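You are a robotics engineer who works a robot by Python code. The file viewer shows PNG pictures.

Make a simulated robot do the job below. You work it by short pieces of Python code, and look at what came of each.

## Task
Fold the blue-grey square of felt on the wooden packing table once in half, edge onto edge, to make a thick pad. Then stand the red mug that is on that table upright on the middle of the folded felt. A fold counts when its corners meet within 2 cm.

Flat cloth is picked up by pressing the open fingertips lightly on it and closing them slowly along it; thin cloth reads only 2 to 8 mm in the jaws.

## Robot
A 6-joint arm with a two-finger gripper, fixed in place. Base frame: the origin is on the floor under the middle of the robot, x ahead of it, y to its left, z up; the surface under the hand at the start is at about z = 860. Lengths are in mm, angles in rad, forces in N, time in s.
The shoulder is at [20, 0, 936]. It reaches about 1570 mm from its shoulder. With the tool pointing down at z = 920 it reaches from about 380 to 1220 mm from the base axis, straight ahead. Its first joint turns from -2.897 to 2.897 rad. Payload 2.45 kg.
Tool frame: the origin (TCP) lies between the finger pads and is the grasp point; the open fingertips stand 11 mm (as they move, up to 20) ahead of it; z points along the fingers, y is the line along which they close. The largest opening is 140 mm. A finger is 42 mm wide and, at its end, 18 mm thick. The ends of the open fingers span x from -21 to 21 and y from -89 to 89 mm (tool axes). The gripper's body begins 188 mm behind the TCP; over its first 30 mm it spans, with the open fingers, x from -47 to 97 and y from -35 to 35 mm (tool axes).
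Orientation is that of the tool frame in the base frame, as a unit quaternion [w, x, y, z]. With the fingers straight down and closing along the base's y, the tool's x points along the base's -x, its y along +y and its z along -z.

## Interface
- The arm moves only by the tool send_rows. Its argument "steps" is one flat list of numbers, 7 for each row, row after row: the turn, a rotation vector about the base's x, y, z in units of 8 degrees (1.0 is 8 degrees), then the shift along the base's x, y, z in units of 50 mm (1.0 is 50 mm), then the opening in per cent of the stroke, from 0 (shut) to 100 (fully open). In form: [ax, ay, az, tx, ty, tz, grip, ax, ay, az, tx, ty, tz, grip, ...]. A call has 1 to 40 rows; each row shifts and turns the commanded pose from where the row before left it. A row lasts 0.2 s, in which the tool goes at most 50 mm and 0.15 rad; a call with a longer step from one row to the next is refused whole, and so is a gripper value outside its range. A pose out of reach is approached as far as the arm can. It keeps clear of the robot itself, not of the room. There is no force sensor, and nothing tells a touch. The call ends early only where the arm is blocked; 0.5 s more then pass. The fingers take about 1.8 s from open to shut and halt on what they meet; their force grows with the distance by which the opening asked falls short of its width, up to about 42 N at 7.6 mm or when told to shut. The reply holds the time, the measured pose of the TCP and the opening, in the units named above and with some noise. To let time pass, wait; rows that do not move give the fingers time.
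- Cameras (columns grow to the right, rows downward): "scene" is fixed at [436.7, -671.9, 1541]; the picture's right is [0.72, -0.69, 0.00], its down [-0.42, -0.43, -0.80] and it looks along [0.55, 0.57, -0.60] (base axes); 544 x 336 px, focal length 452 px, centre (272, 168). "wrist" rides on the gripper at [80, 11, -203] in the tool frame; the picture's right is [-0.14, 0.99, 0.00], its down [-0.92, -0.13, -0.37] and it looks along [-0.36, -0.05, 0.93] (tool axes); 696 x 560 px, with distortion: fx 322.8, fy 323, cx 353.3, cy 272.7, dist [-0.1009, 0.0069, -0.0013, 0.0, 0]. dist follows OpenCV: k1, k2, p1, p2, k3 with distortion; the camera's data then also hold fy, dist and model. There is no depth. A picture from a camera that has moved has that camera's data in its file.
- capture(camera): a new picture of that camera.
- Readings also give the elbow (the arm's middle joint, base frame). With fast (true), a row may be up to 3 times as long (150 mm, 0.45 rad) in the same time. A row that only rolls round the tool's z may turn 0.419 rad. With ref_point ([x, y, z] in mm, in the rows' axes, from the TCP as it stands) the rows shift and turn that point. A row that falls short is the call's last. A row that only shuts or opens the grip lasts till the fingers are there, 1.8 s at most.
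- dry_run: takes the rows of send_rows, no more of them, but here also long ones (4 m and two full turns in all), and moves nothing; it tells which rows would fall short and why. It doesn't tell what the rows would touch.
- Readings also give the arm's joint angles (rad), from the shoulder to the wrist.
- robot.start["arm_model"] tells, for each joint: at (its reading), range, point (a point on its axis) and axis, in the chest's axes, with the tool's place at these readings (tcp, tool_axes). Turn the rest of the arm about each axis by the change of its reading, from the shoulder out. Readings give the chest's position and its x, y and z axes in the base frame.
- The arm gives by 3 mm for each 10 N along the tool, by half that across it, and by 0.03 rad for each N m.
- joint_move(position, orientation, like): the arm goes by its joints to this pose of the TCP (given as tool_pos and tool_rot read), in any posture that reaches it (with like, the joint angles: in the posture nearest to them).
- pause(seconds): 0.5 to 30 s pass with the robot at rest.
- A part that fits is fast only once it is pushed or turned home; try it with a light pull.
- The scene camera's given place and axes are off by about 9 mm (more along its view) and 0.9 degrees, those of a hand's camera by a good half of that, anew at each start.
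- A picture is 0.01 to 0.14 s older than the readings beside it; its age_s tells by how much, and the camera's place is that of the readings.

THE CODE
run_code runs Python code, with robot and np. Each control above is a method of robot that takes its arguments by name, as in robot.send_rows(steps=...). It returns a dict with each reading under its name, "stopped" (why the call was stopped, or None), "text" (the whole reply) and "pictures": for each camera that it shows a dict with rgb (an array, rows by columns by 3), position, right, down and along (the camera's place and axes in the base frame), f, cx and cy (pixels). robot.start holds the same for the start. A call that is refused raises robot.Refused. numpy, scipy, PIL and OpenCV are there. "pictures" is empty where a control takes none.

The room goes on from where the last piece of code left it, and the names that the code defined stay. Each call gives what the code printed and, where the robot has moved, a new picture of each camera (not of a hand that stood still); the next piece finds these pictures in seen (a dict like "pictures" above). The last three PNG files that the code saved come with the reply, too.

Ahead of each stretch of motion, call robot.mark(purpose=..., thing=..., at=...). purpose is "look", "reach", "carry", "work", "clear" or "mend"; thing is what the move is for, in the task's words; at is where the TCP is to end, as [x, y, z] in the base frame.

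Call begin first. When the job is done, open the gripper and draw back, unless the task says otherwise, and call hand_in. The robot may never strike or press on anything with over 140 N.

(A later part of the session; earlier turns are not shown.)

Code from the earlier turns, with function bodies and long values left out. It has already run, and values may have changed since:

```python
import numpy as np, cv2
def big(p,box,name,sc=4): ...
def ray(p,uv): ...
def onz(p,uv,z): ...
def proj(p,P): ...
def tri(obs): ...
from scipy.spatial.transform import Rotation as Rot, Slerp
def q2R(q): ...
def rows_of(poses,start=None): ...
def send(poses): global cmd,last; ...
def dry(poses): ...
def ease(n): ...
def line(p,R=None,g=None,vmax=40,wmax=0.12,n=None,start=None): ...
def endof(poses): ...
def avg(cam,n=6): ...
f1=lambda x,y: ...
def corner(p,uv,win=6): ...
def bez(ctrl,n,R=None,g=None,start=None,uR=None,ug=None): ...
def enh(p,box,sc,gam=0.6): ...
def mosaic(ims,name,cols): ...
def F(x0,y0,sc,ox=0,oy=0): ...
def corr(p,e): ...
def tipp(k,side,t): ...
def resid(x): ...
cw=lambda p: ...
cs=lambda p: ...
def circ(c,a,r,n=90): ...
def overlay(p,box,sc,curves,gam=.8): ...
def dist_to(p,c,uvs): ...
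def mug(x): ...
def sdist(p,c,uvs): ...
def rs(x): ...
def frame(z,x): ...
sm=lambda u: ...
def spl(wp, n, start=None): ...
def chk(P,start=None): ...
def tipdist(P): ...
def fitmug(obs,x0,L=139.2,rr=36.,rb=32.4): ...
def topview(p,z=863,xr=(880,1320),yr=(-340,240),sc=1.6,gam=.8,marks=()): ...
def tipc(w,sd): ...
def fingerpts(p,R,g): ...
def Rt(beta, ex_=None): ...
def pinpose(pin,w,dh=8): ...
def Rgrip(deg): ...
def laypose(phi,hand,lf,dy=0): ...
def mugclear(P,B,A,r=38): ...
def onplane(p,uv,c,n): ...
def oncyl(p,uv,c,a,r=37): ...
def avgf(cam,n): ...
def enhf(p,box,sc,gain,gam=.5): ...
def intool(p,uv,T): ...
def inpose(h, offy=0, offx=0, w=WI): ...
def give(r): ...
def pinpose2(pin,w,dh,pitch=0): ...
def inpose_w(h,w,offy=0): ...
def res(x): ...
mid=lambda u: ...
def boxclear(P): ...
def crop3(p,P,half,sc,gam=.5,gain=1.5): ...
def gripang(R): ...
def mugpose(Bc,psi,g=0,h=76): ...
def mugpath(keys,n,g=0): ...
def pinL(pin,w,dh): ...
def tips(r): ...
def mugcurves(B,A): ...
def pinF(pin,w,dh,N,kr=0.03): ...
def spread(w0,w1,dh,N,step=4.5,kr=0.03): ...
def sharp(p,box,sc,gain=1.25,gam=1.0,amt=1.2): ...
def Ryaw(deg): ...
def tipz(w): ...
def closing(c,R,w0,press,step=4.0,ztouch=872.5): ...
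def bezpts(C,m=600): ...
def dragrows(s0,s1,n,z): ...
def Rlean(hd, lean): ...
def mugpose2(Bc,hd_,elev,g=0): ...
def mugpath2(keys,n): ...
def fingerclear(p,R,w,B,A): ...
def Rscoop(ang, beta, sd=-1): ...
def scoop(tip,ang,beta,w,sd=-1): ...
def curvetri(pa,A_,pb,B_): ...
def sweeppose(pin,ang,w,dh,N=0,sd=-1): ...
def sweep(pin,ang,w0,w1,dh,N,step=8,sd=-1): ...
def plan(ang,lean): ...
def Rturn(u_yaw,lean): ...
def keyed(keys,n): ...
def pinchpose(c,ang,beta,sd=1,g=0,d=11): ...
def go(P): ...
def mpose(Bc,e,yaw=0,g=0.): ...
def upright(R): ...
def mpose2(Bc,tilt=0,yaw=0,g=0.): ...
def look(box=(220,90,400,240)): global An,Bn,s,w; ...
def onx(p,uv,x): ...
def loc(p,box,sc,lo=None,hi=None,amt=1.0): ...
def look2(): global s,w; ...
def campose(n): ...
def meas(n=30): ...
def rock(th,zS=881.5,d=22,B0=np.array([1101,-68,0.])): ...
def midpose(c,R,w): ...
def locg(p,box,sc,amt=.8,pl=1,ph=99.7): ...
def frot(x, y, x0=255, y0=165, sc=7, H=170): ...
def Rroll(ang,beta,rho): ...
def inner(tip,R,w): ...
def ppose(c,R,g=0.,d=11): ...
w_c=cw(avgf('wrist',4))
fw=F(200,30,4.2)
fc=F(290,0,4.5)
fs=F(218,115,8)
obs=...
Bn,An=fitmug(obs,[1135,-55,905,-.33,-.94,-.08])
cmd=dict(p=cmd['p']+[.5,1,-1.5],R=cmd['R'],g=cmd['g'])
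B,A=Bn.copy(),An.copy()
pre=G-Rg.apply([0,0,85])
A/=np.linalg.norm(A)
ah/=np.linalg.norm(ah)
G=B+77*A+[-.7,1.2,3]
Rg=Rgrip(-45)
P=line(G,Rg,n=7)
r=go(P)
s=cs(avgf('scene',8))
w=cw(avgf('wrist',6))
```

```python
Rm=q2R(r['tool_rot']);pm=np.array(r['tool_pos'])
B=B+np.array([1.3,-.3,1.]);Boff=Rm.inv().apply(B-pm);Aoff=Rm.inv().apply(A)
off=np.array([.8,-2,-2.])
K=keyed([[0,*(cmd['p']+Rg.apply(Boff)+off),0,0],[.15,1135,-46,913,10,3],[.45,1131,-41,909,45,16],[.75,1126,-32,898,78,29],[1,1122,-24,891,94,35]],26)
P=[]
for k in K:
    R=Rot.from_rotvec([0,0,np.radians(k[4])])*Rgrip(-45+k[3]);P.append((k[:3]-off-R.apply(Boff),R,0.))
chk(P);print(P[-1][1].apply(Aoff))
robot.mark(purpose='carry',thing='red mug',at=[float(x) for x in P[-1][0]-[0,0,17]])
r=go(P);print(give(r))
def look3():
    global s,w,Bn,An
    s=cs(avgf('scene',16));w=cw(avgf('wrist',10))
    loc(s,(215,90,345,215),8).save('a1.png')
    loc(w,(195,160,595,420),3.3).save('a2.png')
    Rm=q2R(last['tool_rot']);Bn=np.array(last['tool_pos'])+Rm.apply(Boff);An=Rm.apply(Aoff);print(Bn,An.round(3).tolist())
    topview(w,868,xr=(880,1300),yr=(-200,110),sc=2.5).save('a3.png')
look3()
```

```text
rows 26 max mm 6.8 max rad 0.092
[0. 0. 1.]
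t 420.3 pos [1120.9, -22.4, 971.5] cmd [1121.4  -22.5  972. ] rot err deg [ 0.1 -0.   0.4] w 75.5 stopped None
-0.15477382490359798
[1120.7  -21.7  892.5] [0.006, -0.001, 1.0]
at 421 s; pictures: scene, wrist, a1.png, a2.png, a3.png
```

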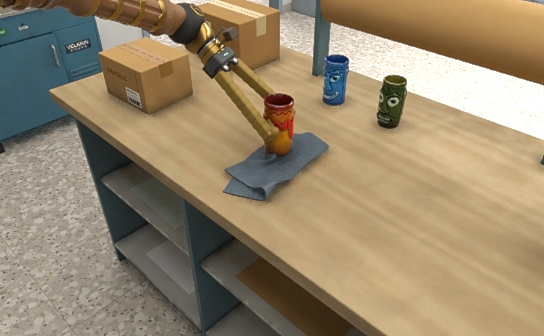

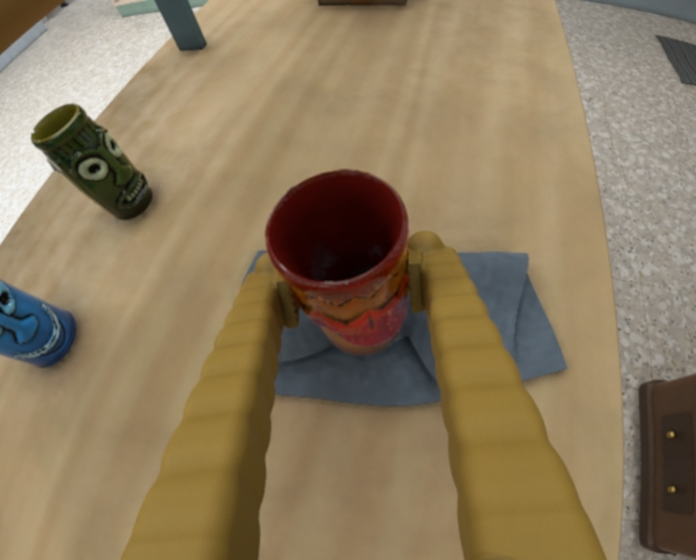

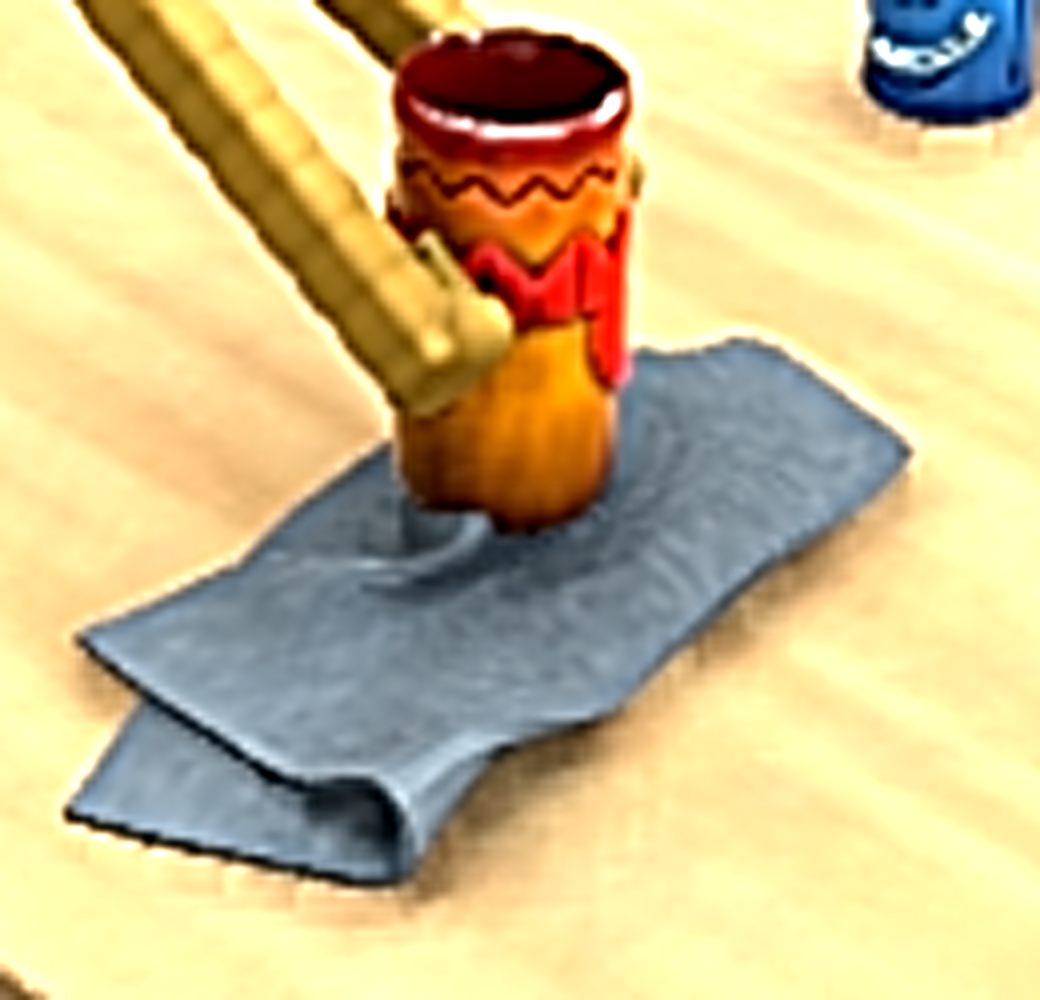

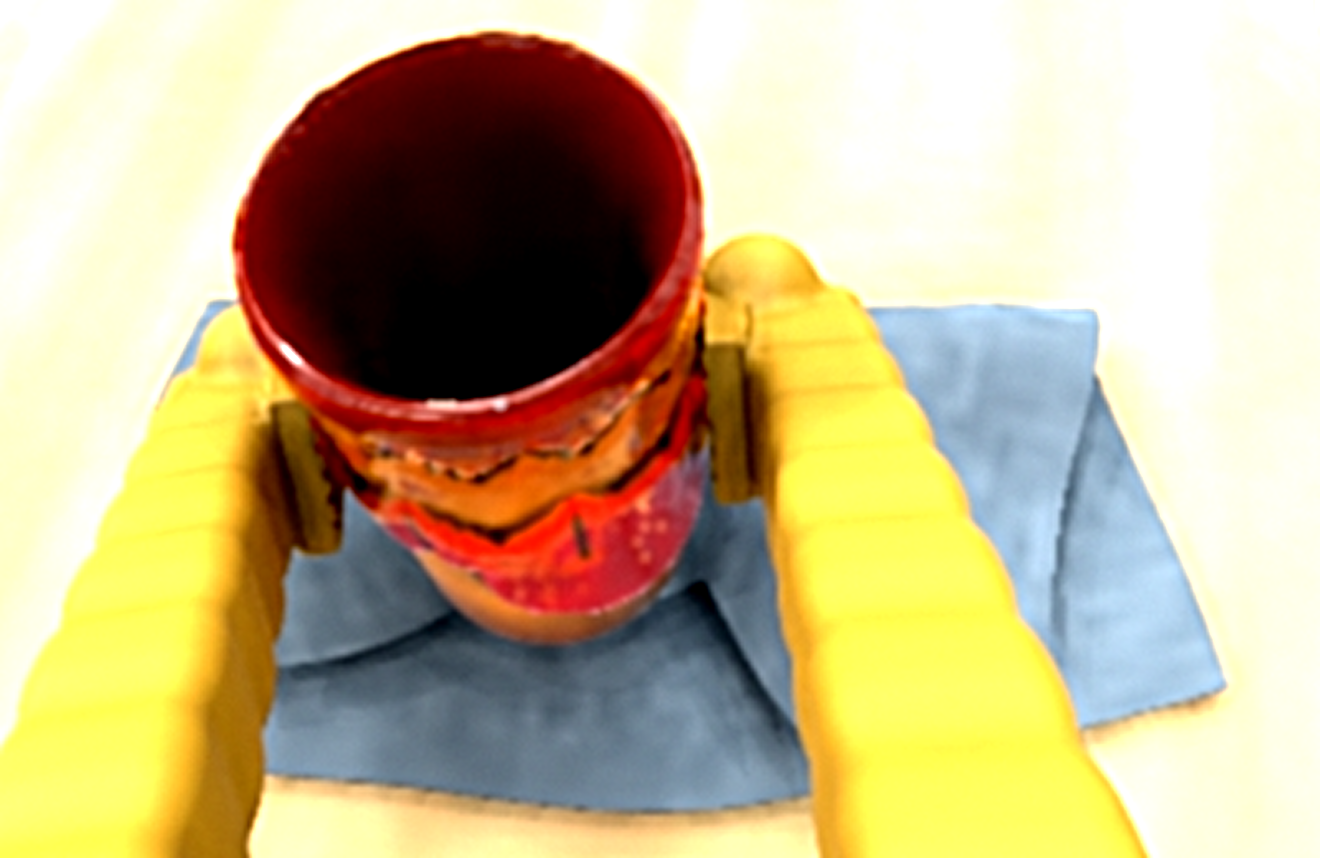

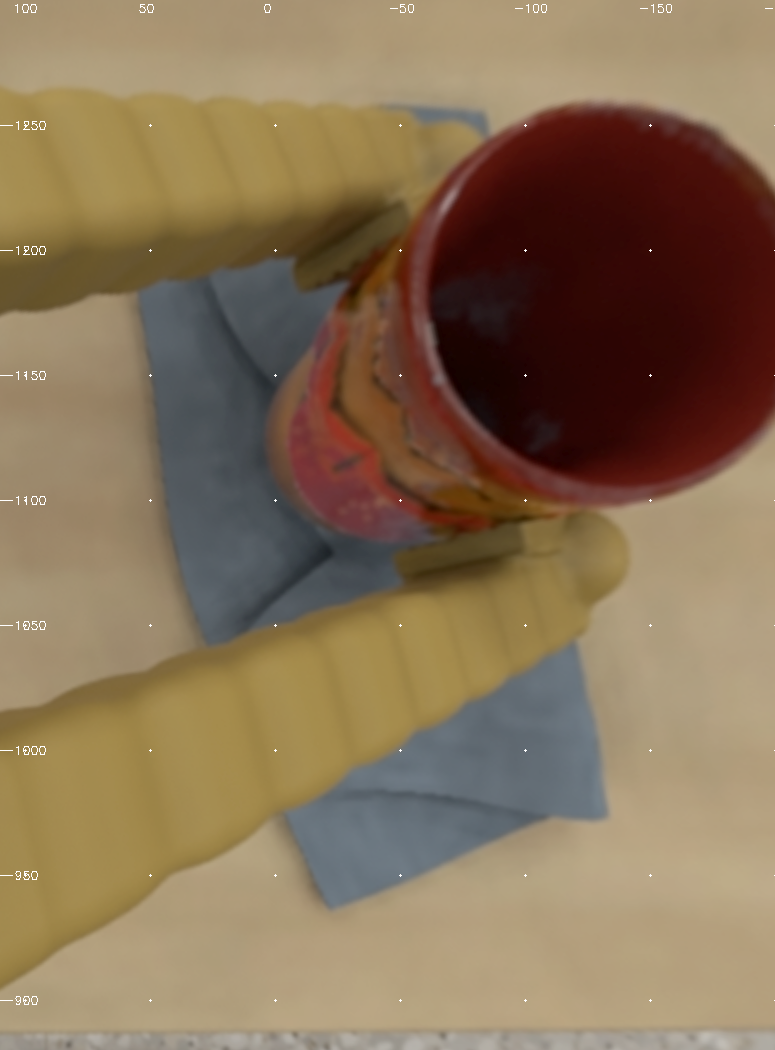

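```python
Ru=cmd['R'];off=np.array(r['tool_pos'])-cmd['p'];print(off)
P=line(cmd['p']+[3,1,-13.5],n=6)
r=go(P);print(give(r),np.array(r['tool_pos'])-cmd['p'])
look3()
mosaic([overlay(s,(245,85,325,175),8,mugcurves(Bn,An)),overlay(w,(240,155,460,385),3,mugcurves(Bn,An))],'a3.png',2)
```

```text
[-0.5  0.1 -0.5]
t 421.9 pos [1124.3, -23.3, 958.4] cmd [1124.4  -21.5  958.5] rot err deg [0.2 0.  0.3] w 75.5 stopped None
-1.3466765784806534 [-0.1 -1.8 -0.1]
[1124.   -22.6  879.4] [0.007, -0.001, 1.0]
at 422 s; pictures: scene, wrist, a1.png, a2.png, a3.png
```

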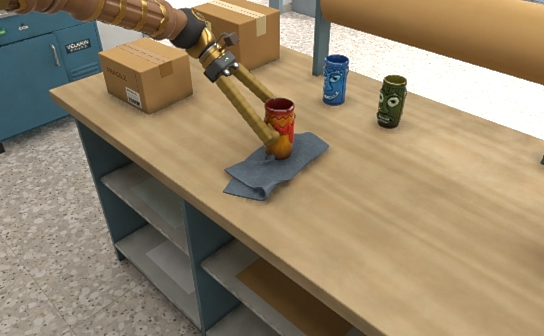

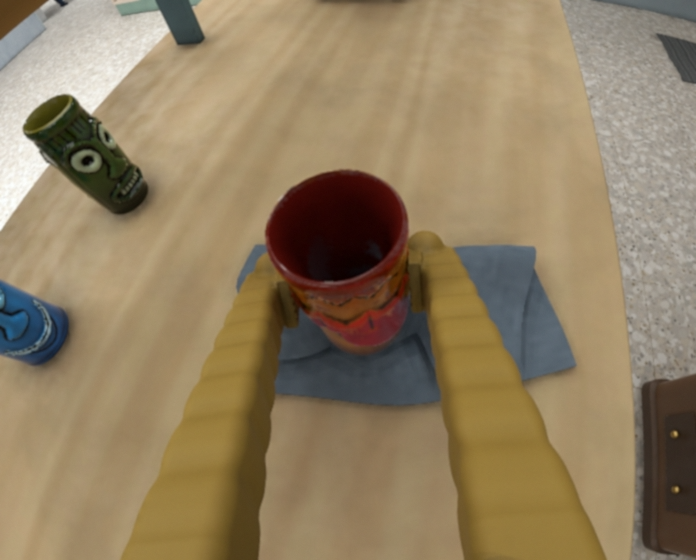

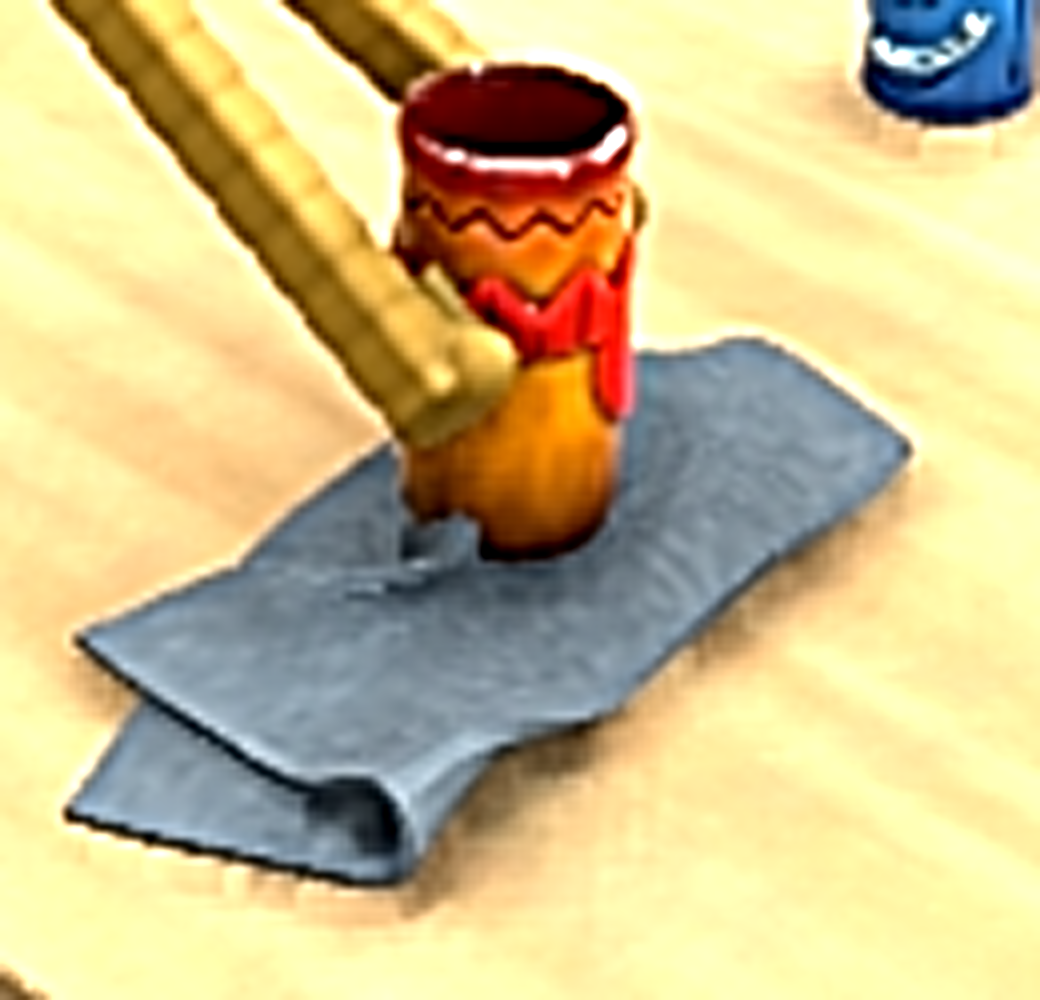

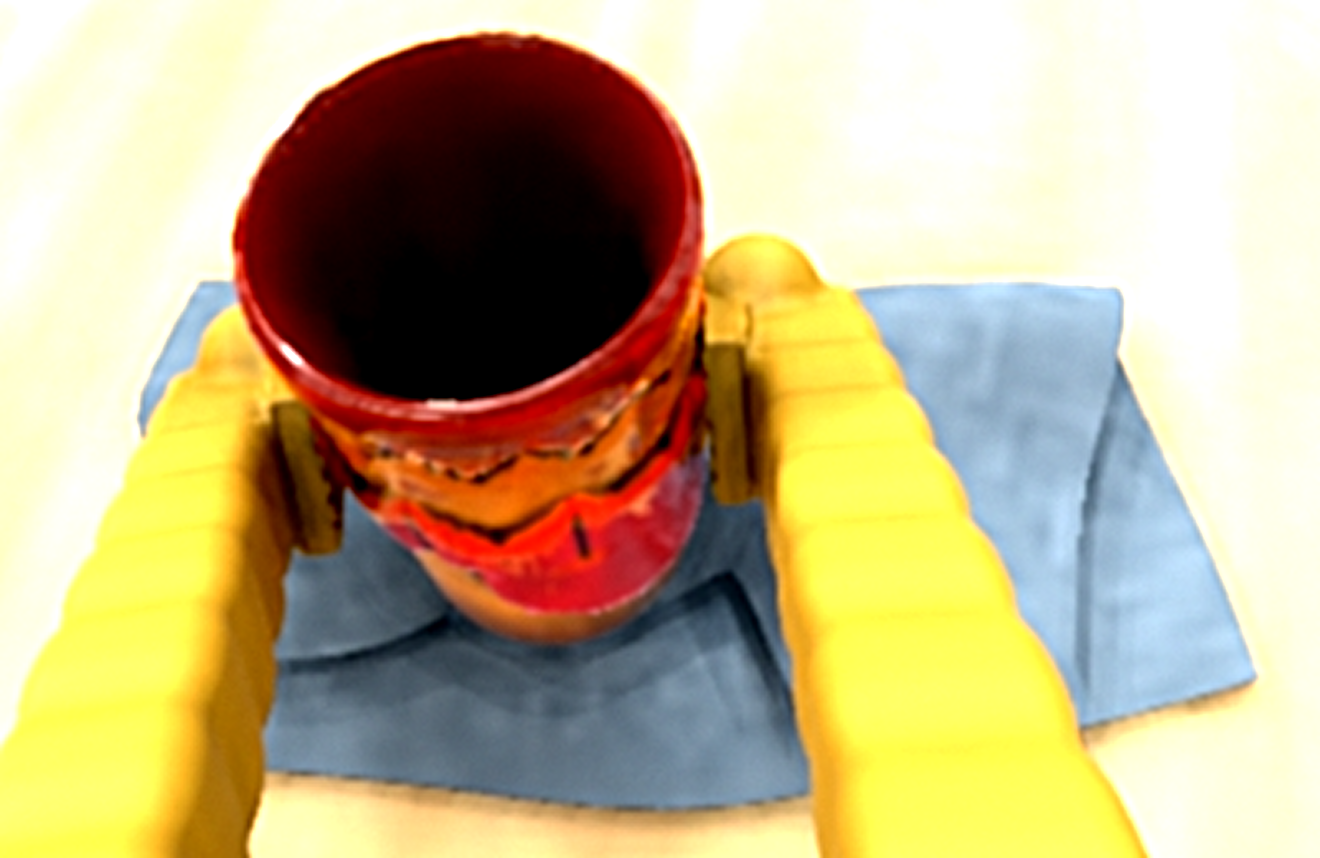

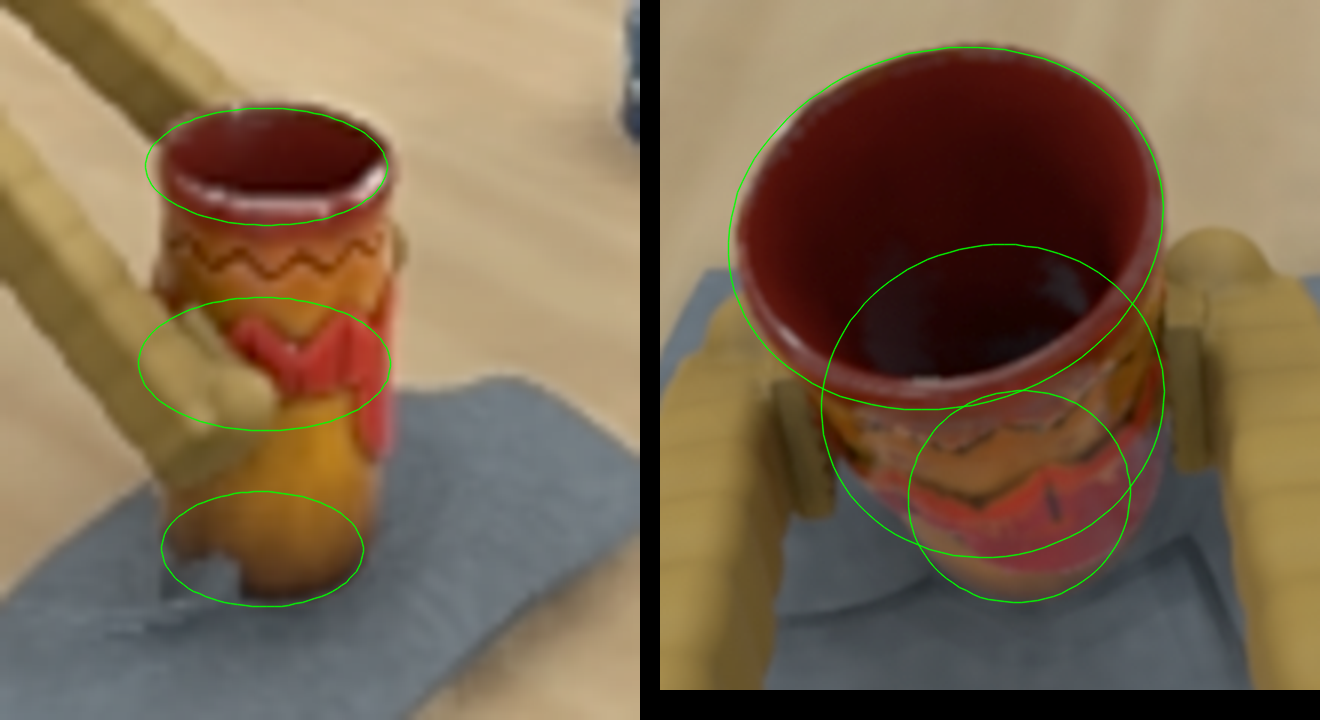

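```python
P=line(cmd['p']+[0,0,-6],n=4)
r=go(P);print(give(r),np.array(r['tool_pos'])-cmd['p'])
look3()
mosaic([overlay(s,(245,85,325,175),8,mugcurves(Bn,An)),overlay(w,(240,155,460,385),3,mugcurves(Bn,An))],'a3.png',2)
```

```text
t 423.1 pos [1124.9, -22.4, 951.4] cmd [1124.4  -21.5  952.5] rot err deg [-0.1 -0.   0.1] w 75.5 stopped None
-1.5071450444704706 [ 0.5 -0.9 -1.1]
[1124.7  -22.   872.4] [0.006, 0.003, 1.0]
at 423 s; pictures: scene, wrist, a1.png, a2.png, a3.png
```

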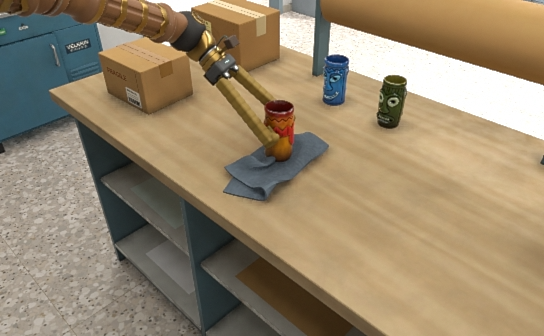

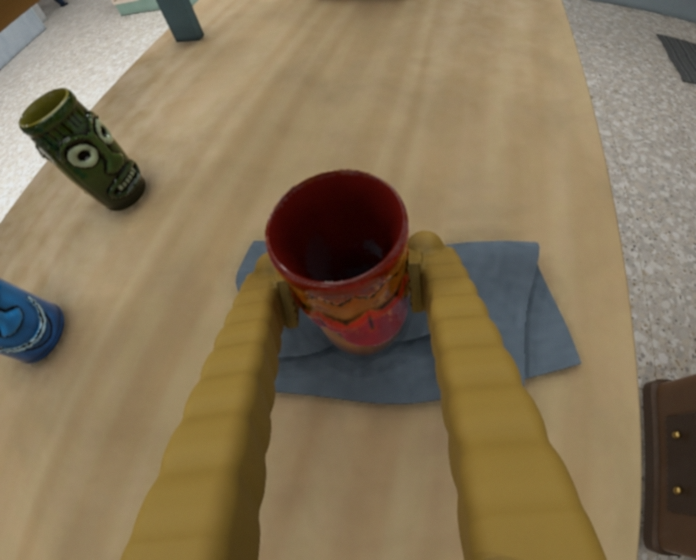

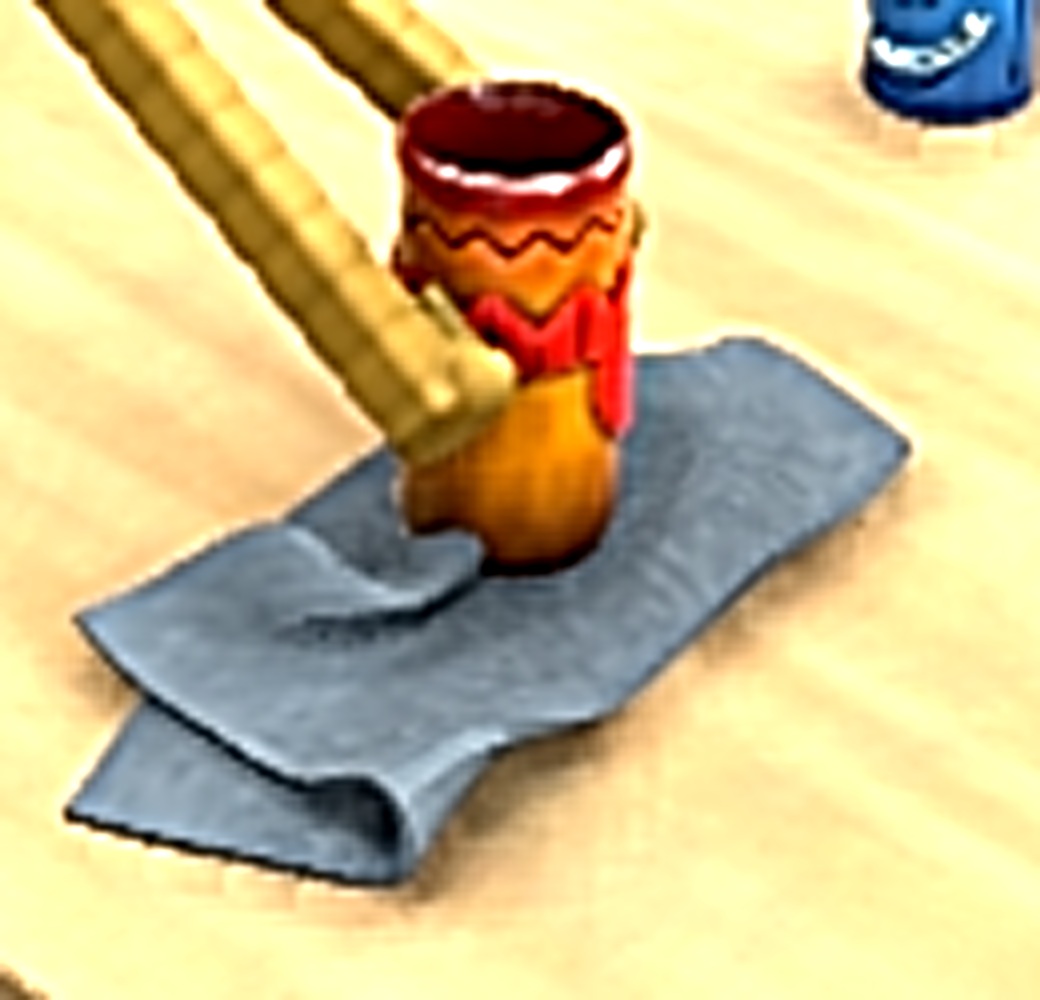

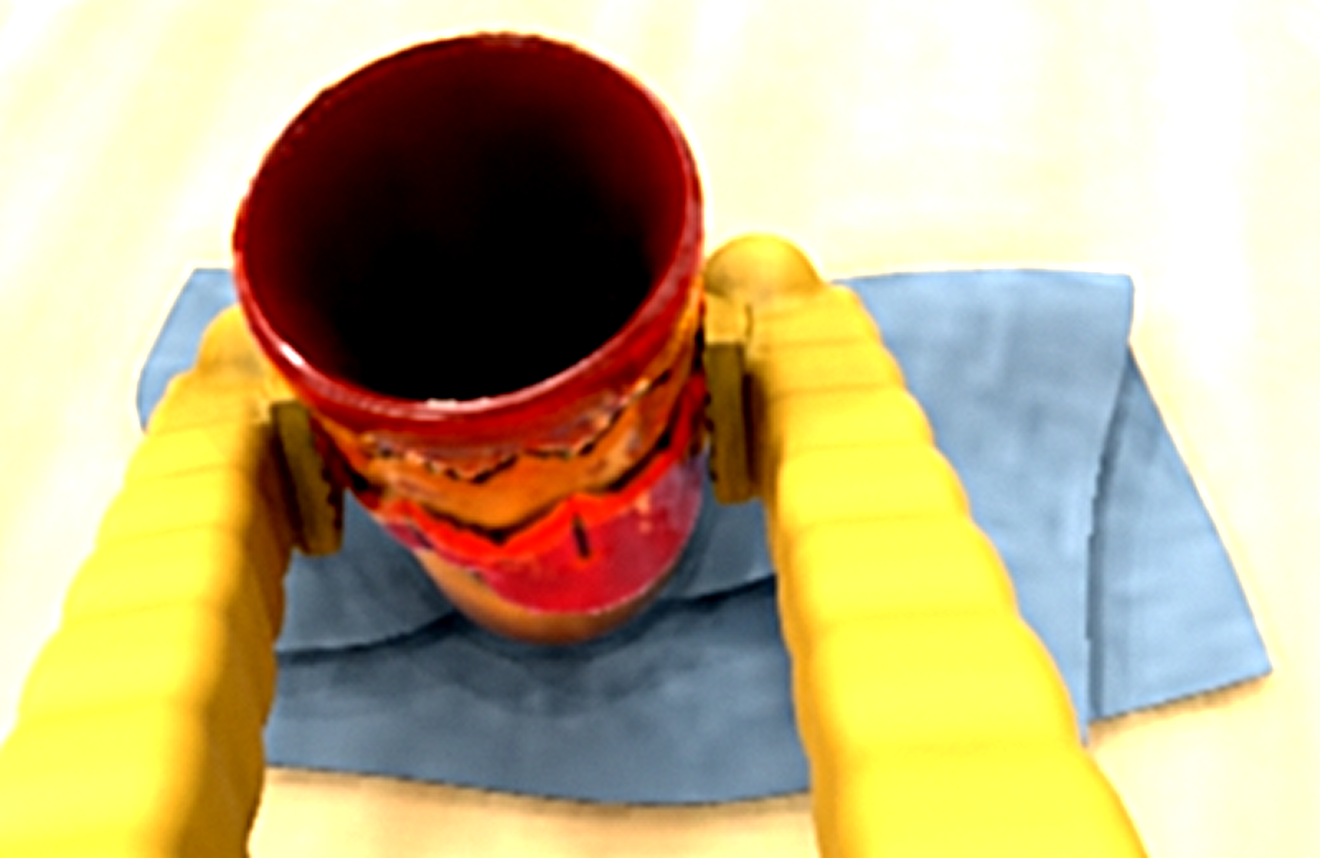

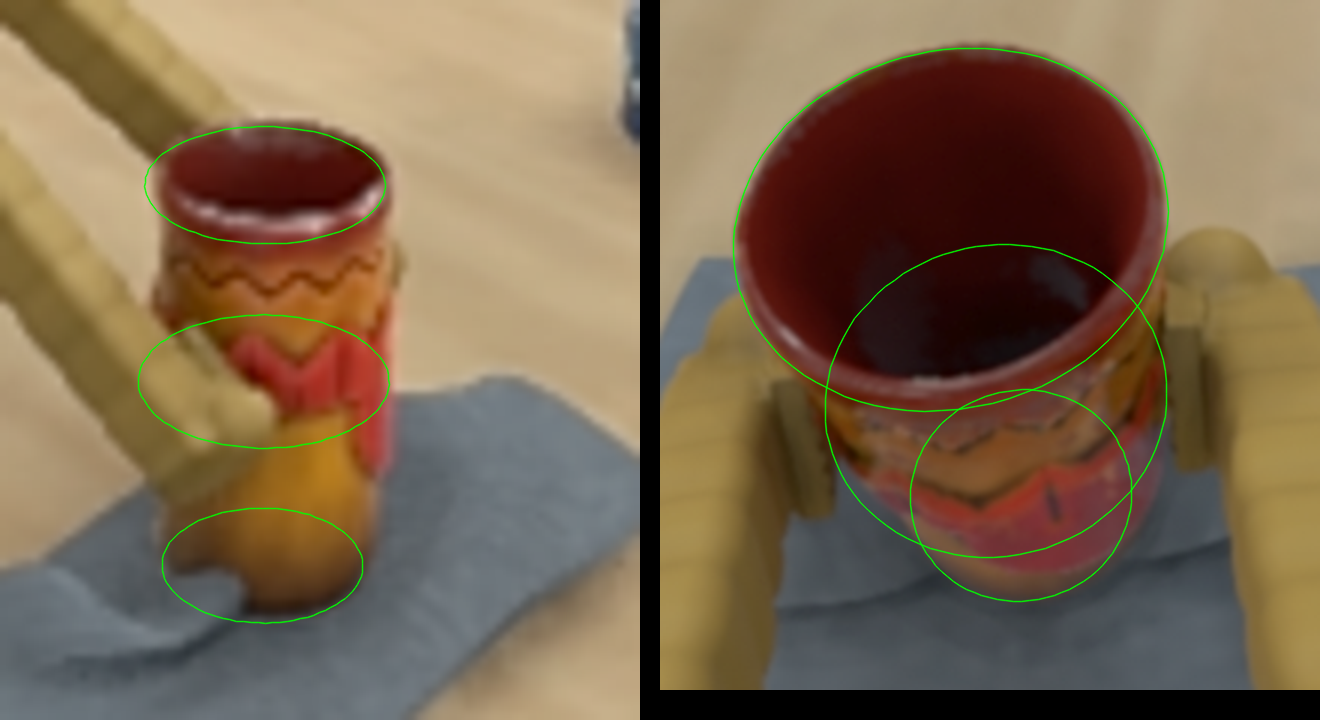

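```python
P=line(cmd['p']+[0,0,-4],n=3)
r=go(P);print(give(r),np.array(r['tool_pos'])-cmd['p'])
look3()
mosaic([overlay(s,(245,85,325,175),8,mugcurves(Bn,An)),overlay(w,(240,155,460,385),3,mugcurves(Bn,An))],'a3.png',2)
```

```text
t 423.9 pos [1126.3, -22.3, 949.1] cmd [1124.4  -21.5  948.5] rot err deg [-0.  -0.   0.2] w 75.5 stopped None
-0.6632427739238665 [ 1.9 -0.8  0.6]
[1126.1  -21.8  870.1] [0.006, 0.002, 1.0]
at 424 s; pictures: scene, wrist, a1.png, a2.png, a3.png
```

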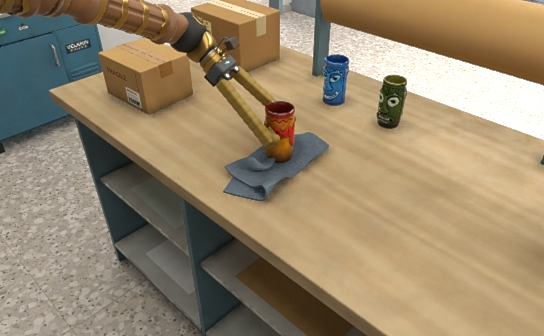

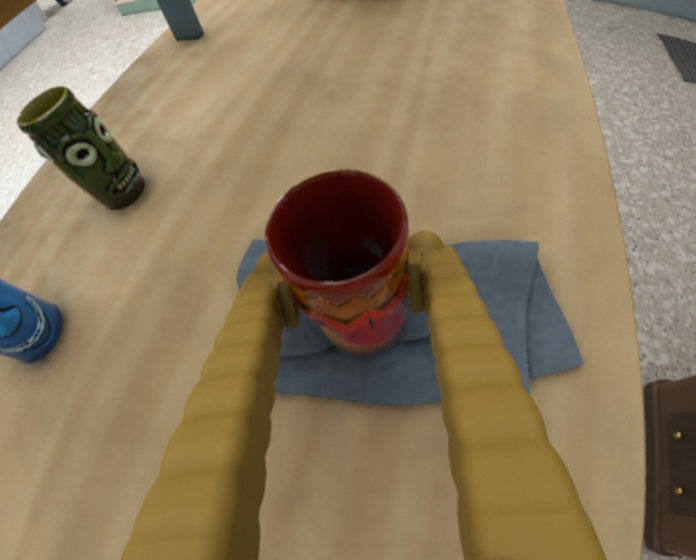

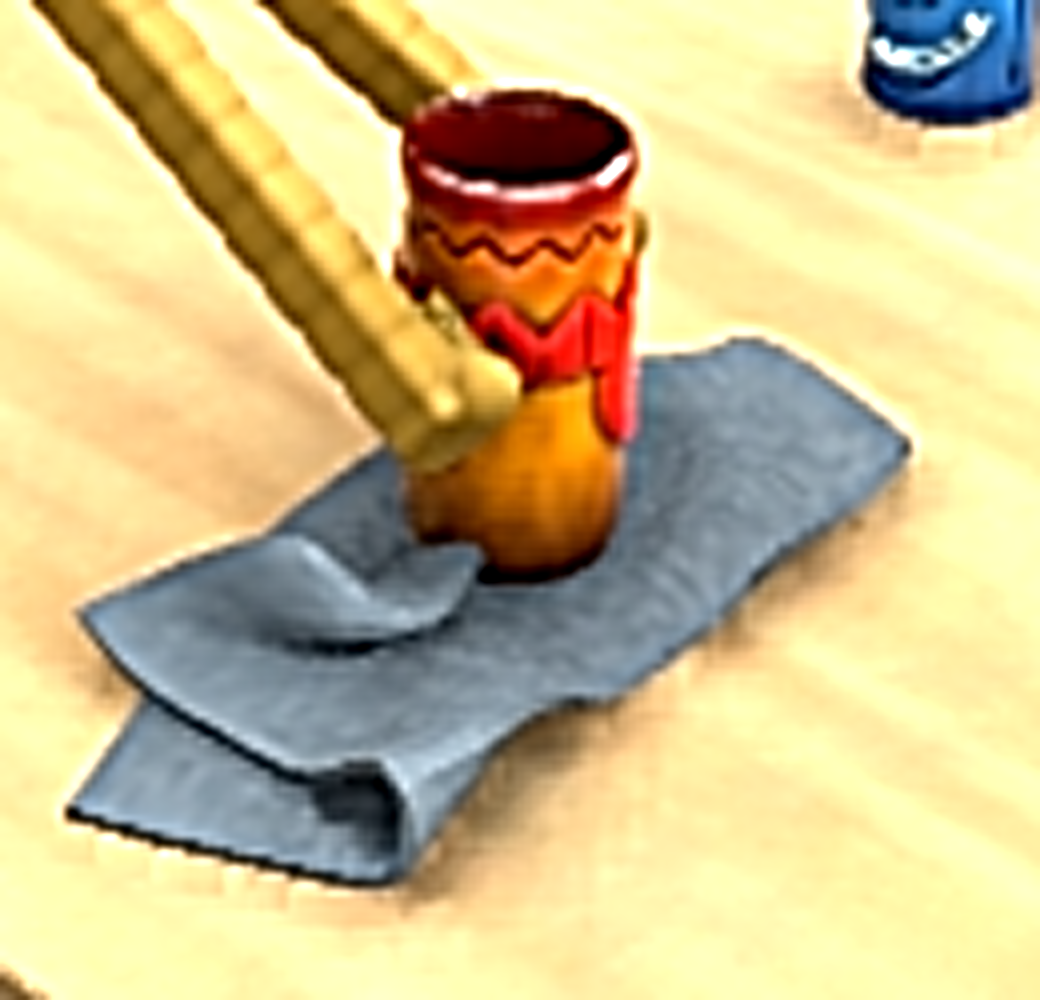

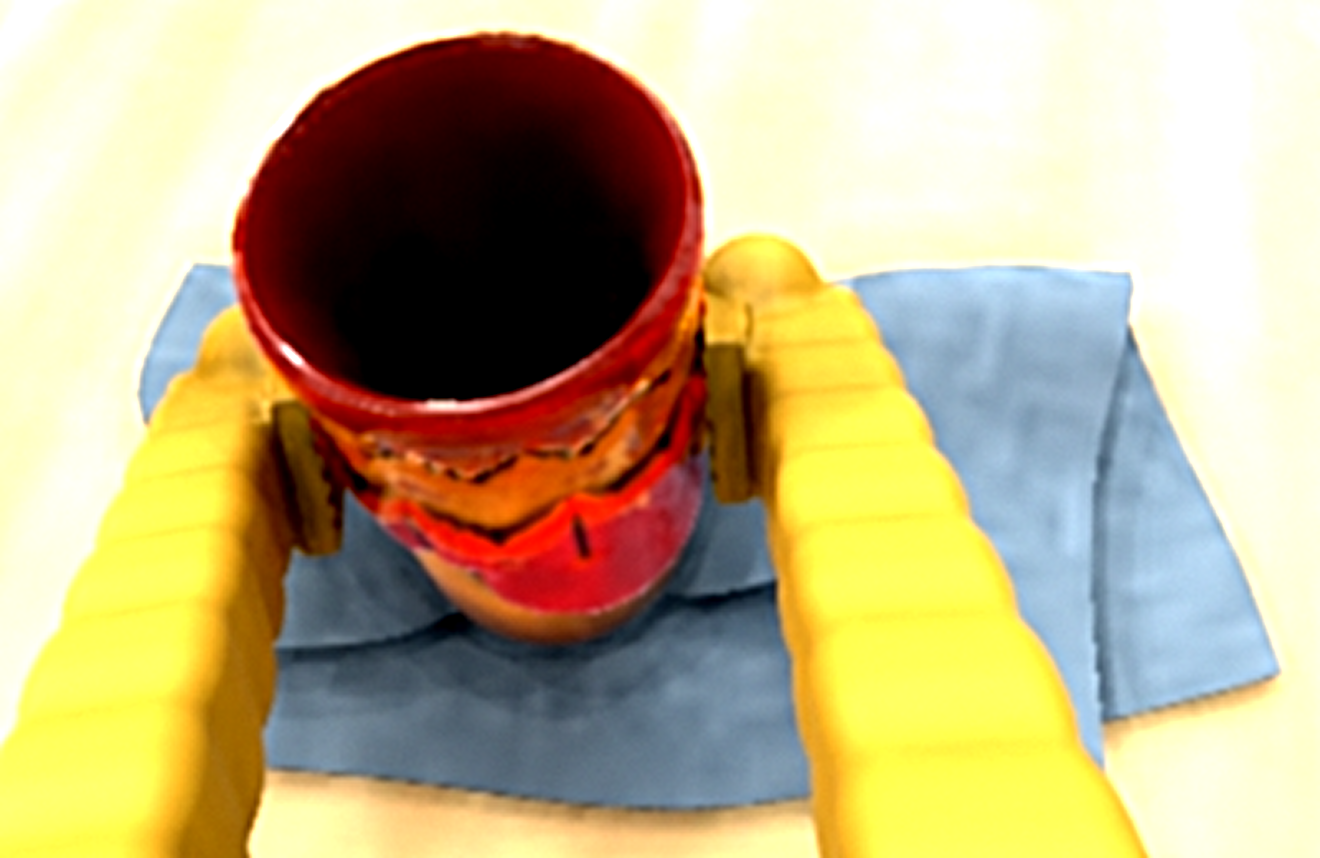

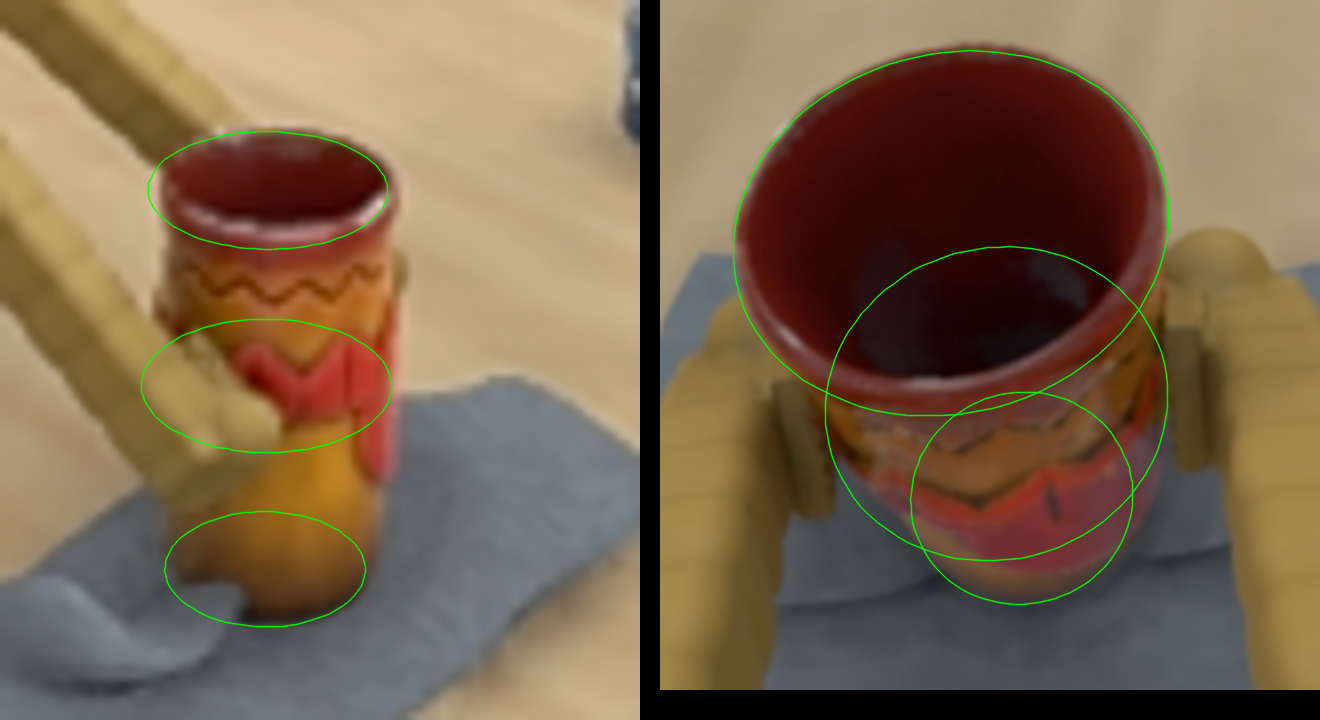

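```python
p0=cmd['p']
P=[(p0+[0,0,.7],cmd['R'],0.),(p0+[0,0,.7],cmd['R'],81/1.4)]
robot.mark(purpose='clear',thing='red mug',at=[float(x) for x in P[-1][0]])
r=go(P);print(give(r),np.array(r['tool_pos'])-cmd['p'])
look3()
mosaic([overlay(s,(245,85,325,175),8,mugcurves(Bn,An)),overlay(w,(240,155,460,385),3,mugcurves(Bn,An))],'a3.png',2)
```

```text
t 425.2 pos [1125.0, -23.4, 947.1] cmd [1124.4  -21.5  949.2] rot err deg [-0.  -0.   0.2] w 80.3 stopped None
-2.9015768802607638 [ 0.6 -1.9 -2.1]
[1124.8  -22.9  868.1] [0.006, 0.002, 1.0]
at 426 s; pictures: scene, wrist, a1.png, a2.png, a3.png
```

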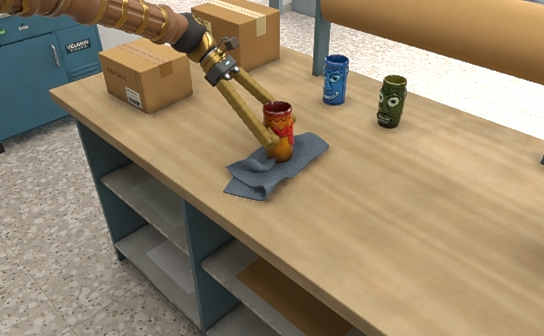

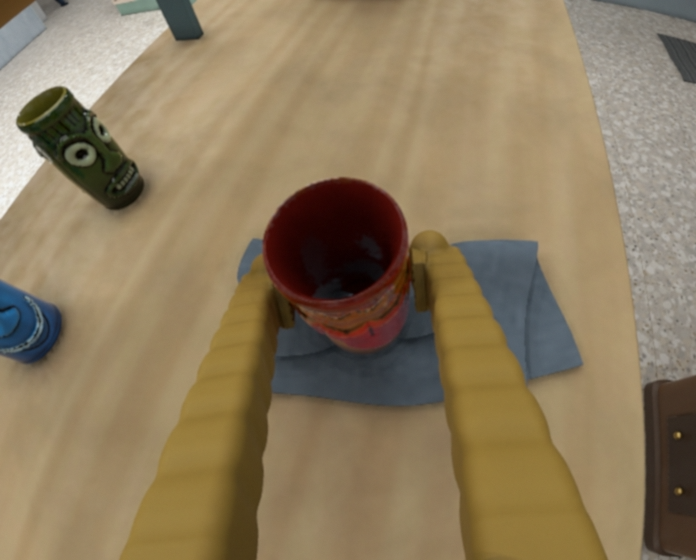

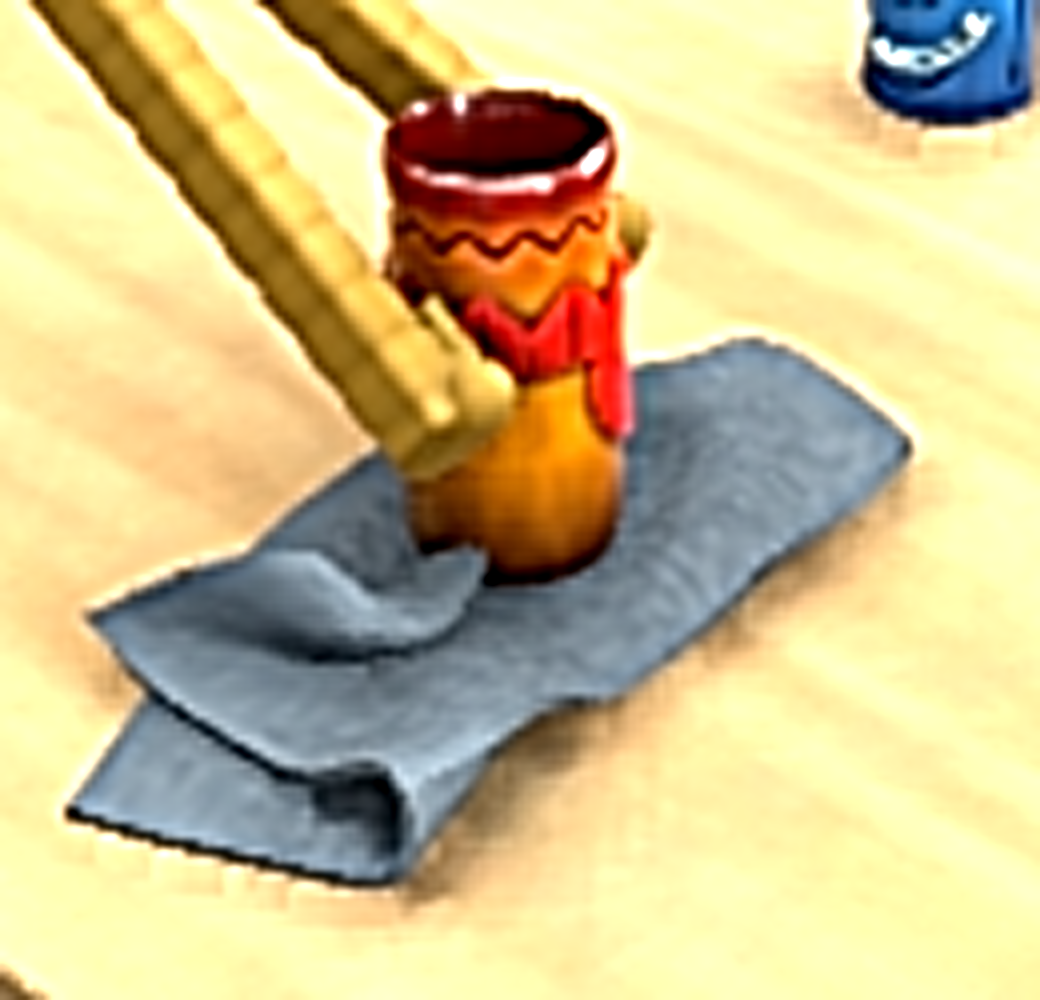

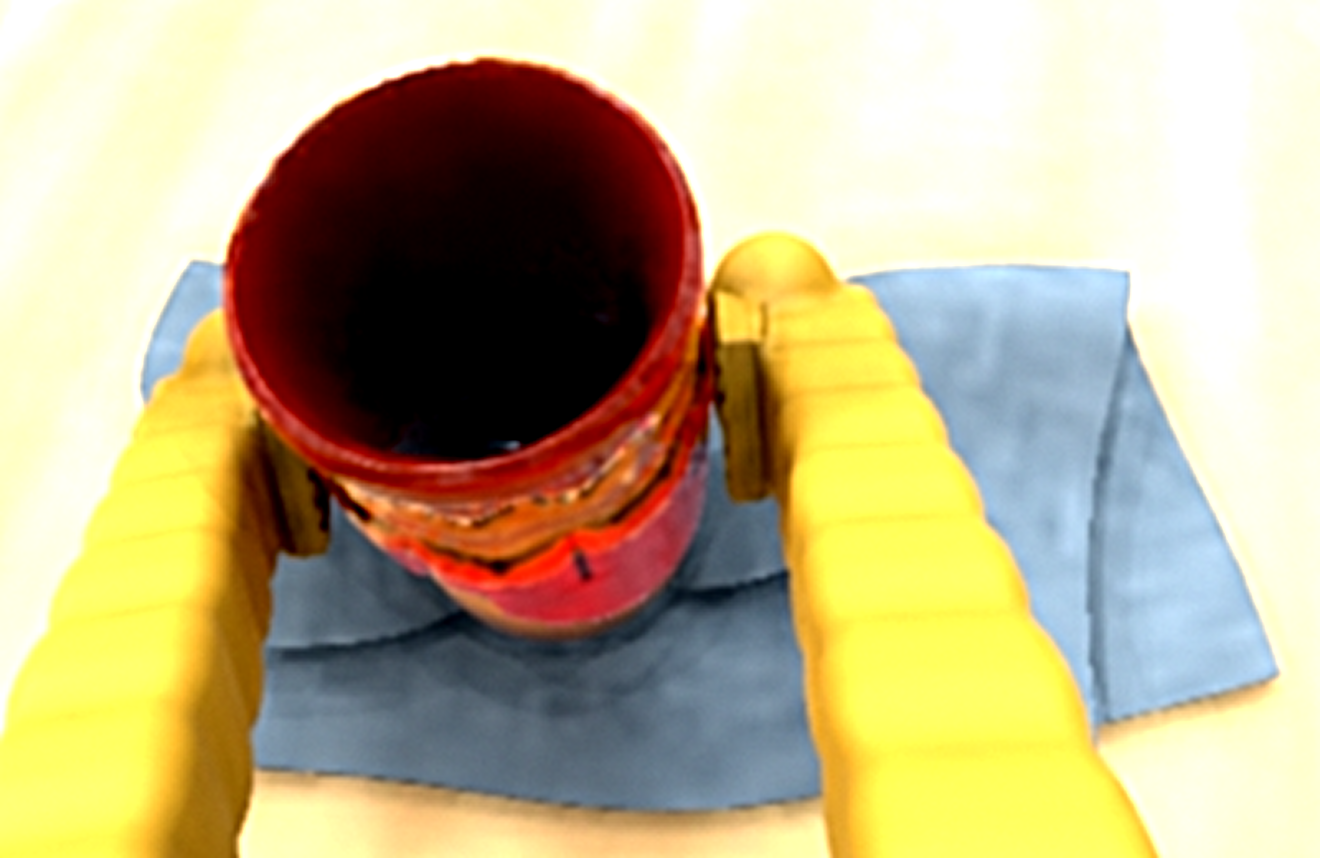

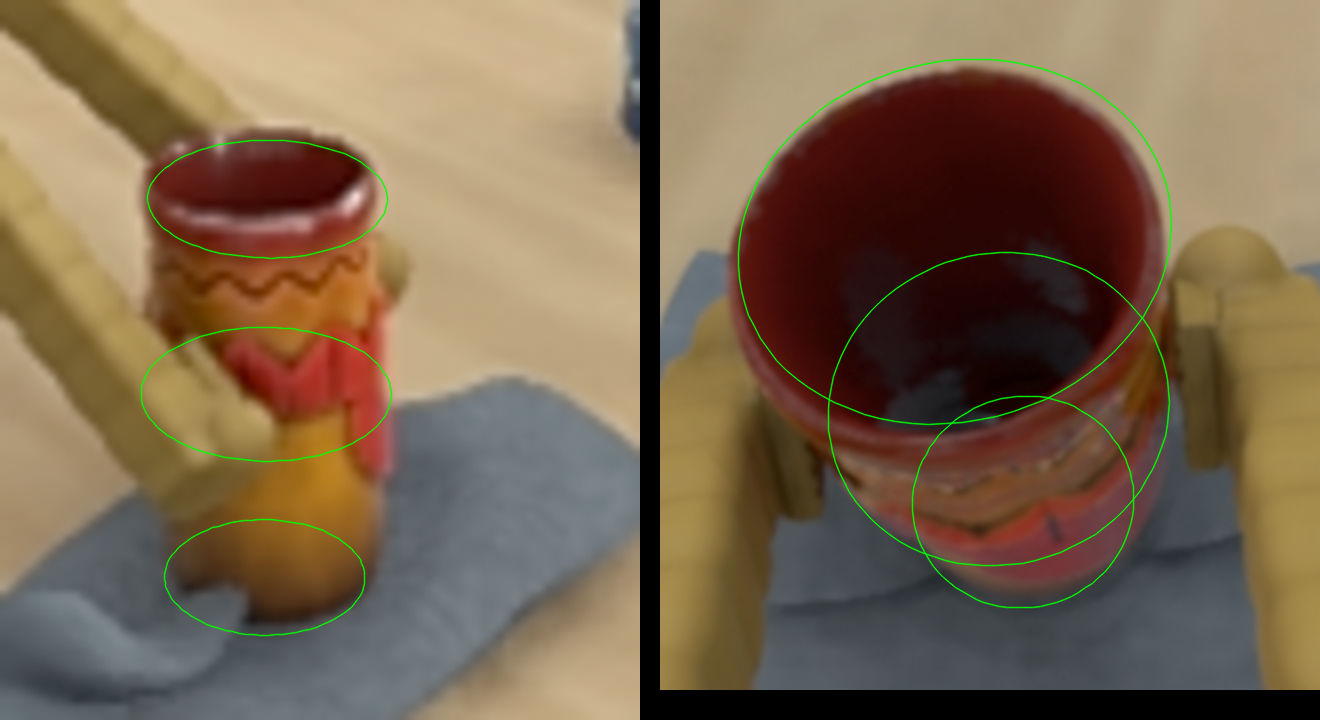

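```python
w_e=w
p0=cmd['p']
P=[(p0+[0,0,.3*(k+1)],cmd['R'],ww/1.4) for k,ww in enumerate([85,89,94,100])]
r=go(P)
look3()
sharp(s,(245,85,325,175),10,1.4).save('a1.png')
sharp(w,(240,155,460,385),4.5,1.7).save('a2.png')
```

```text
t 426.9 pos [1123.6, -23.3, 949.8] cmd [1124.4  -21.5  950.4] rot err deg [0.1 0.2 0.1] w 100.2 stopped None
[1123.1  -22.7  870.8] [0.01, 0.0, 1.0]
at 427 s; pictures: scene, wrist, a3.png, a1.png, a2.png
```

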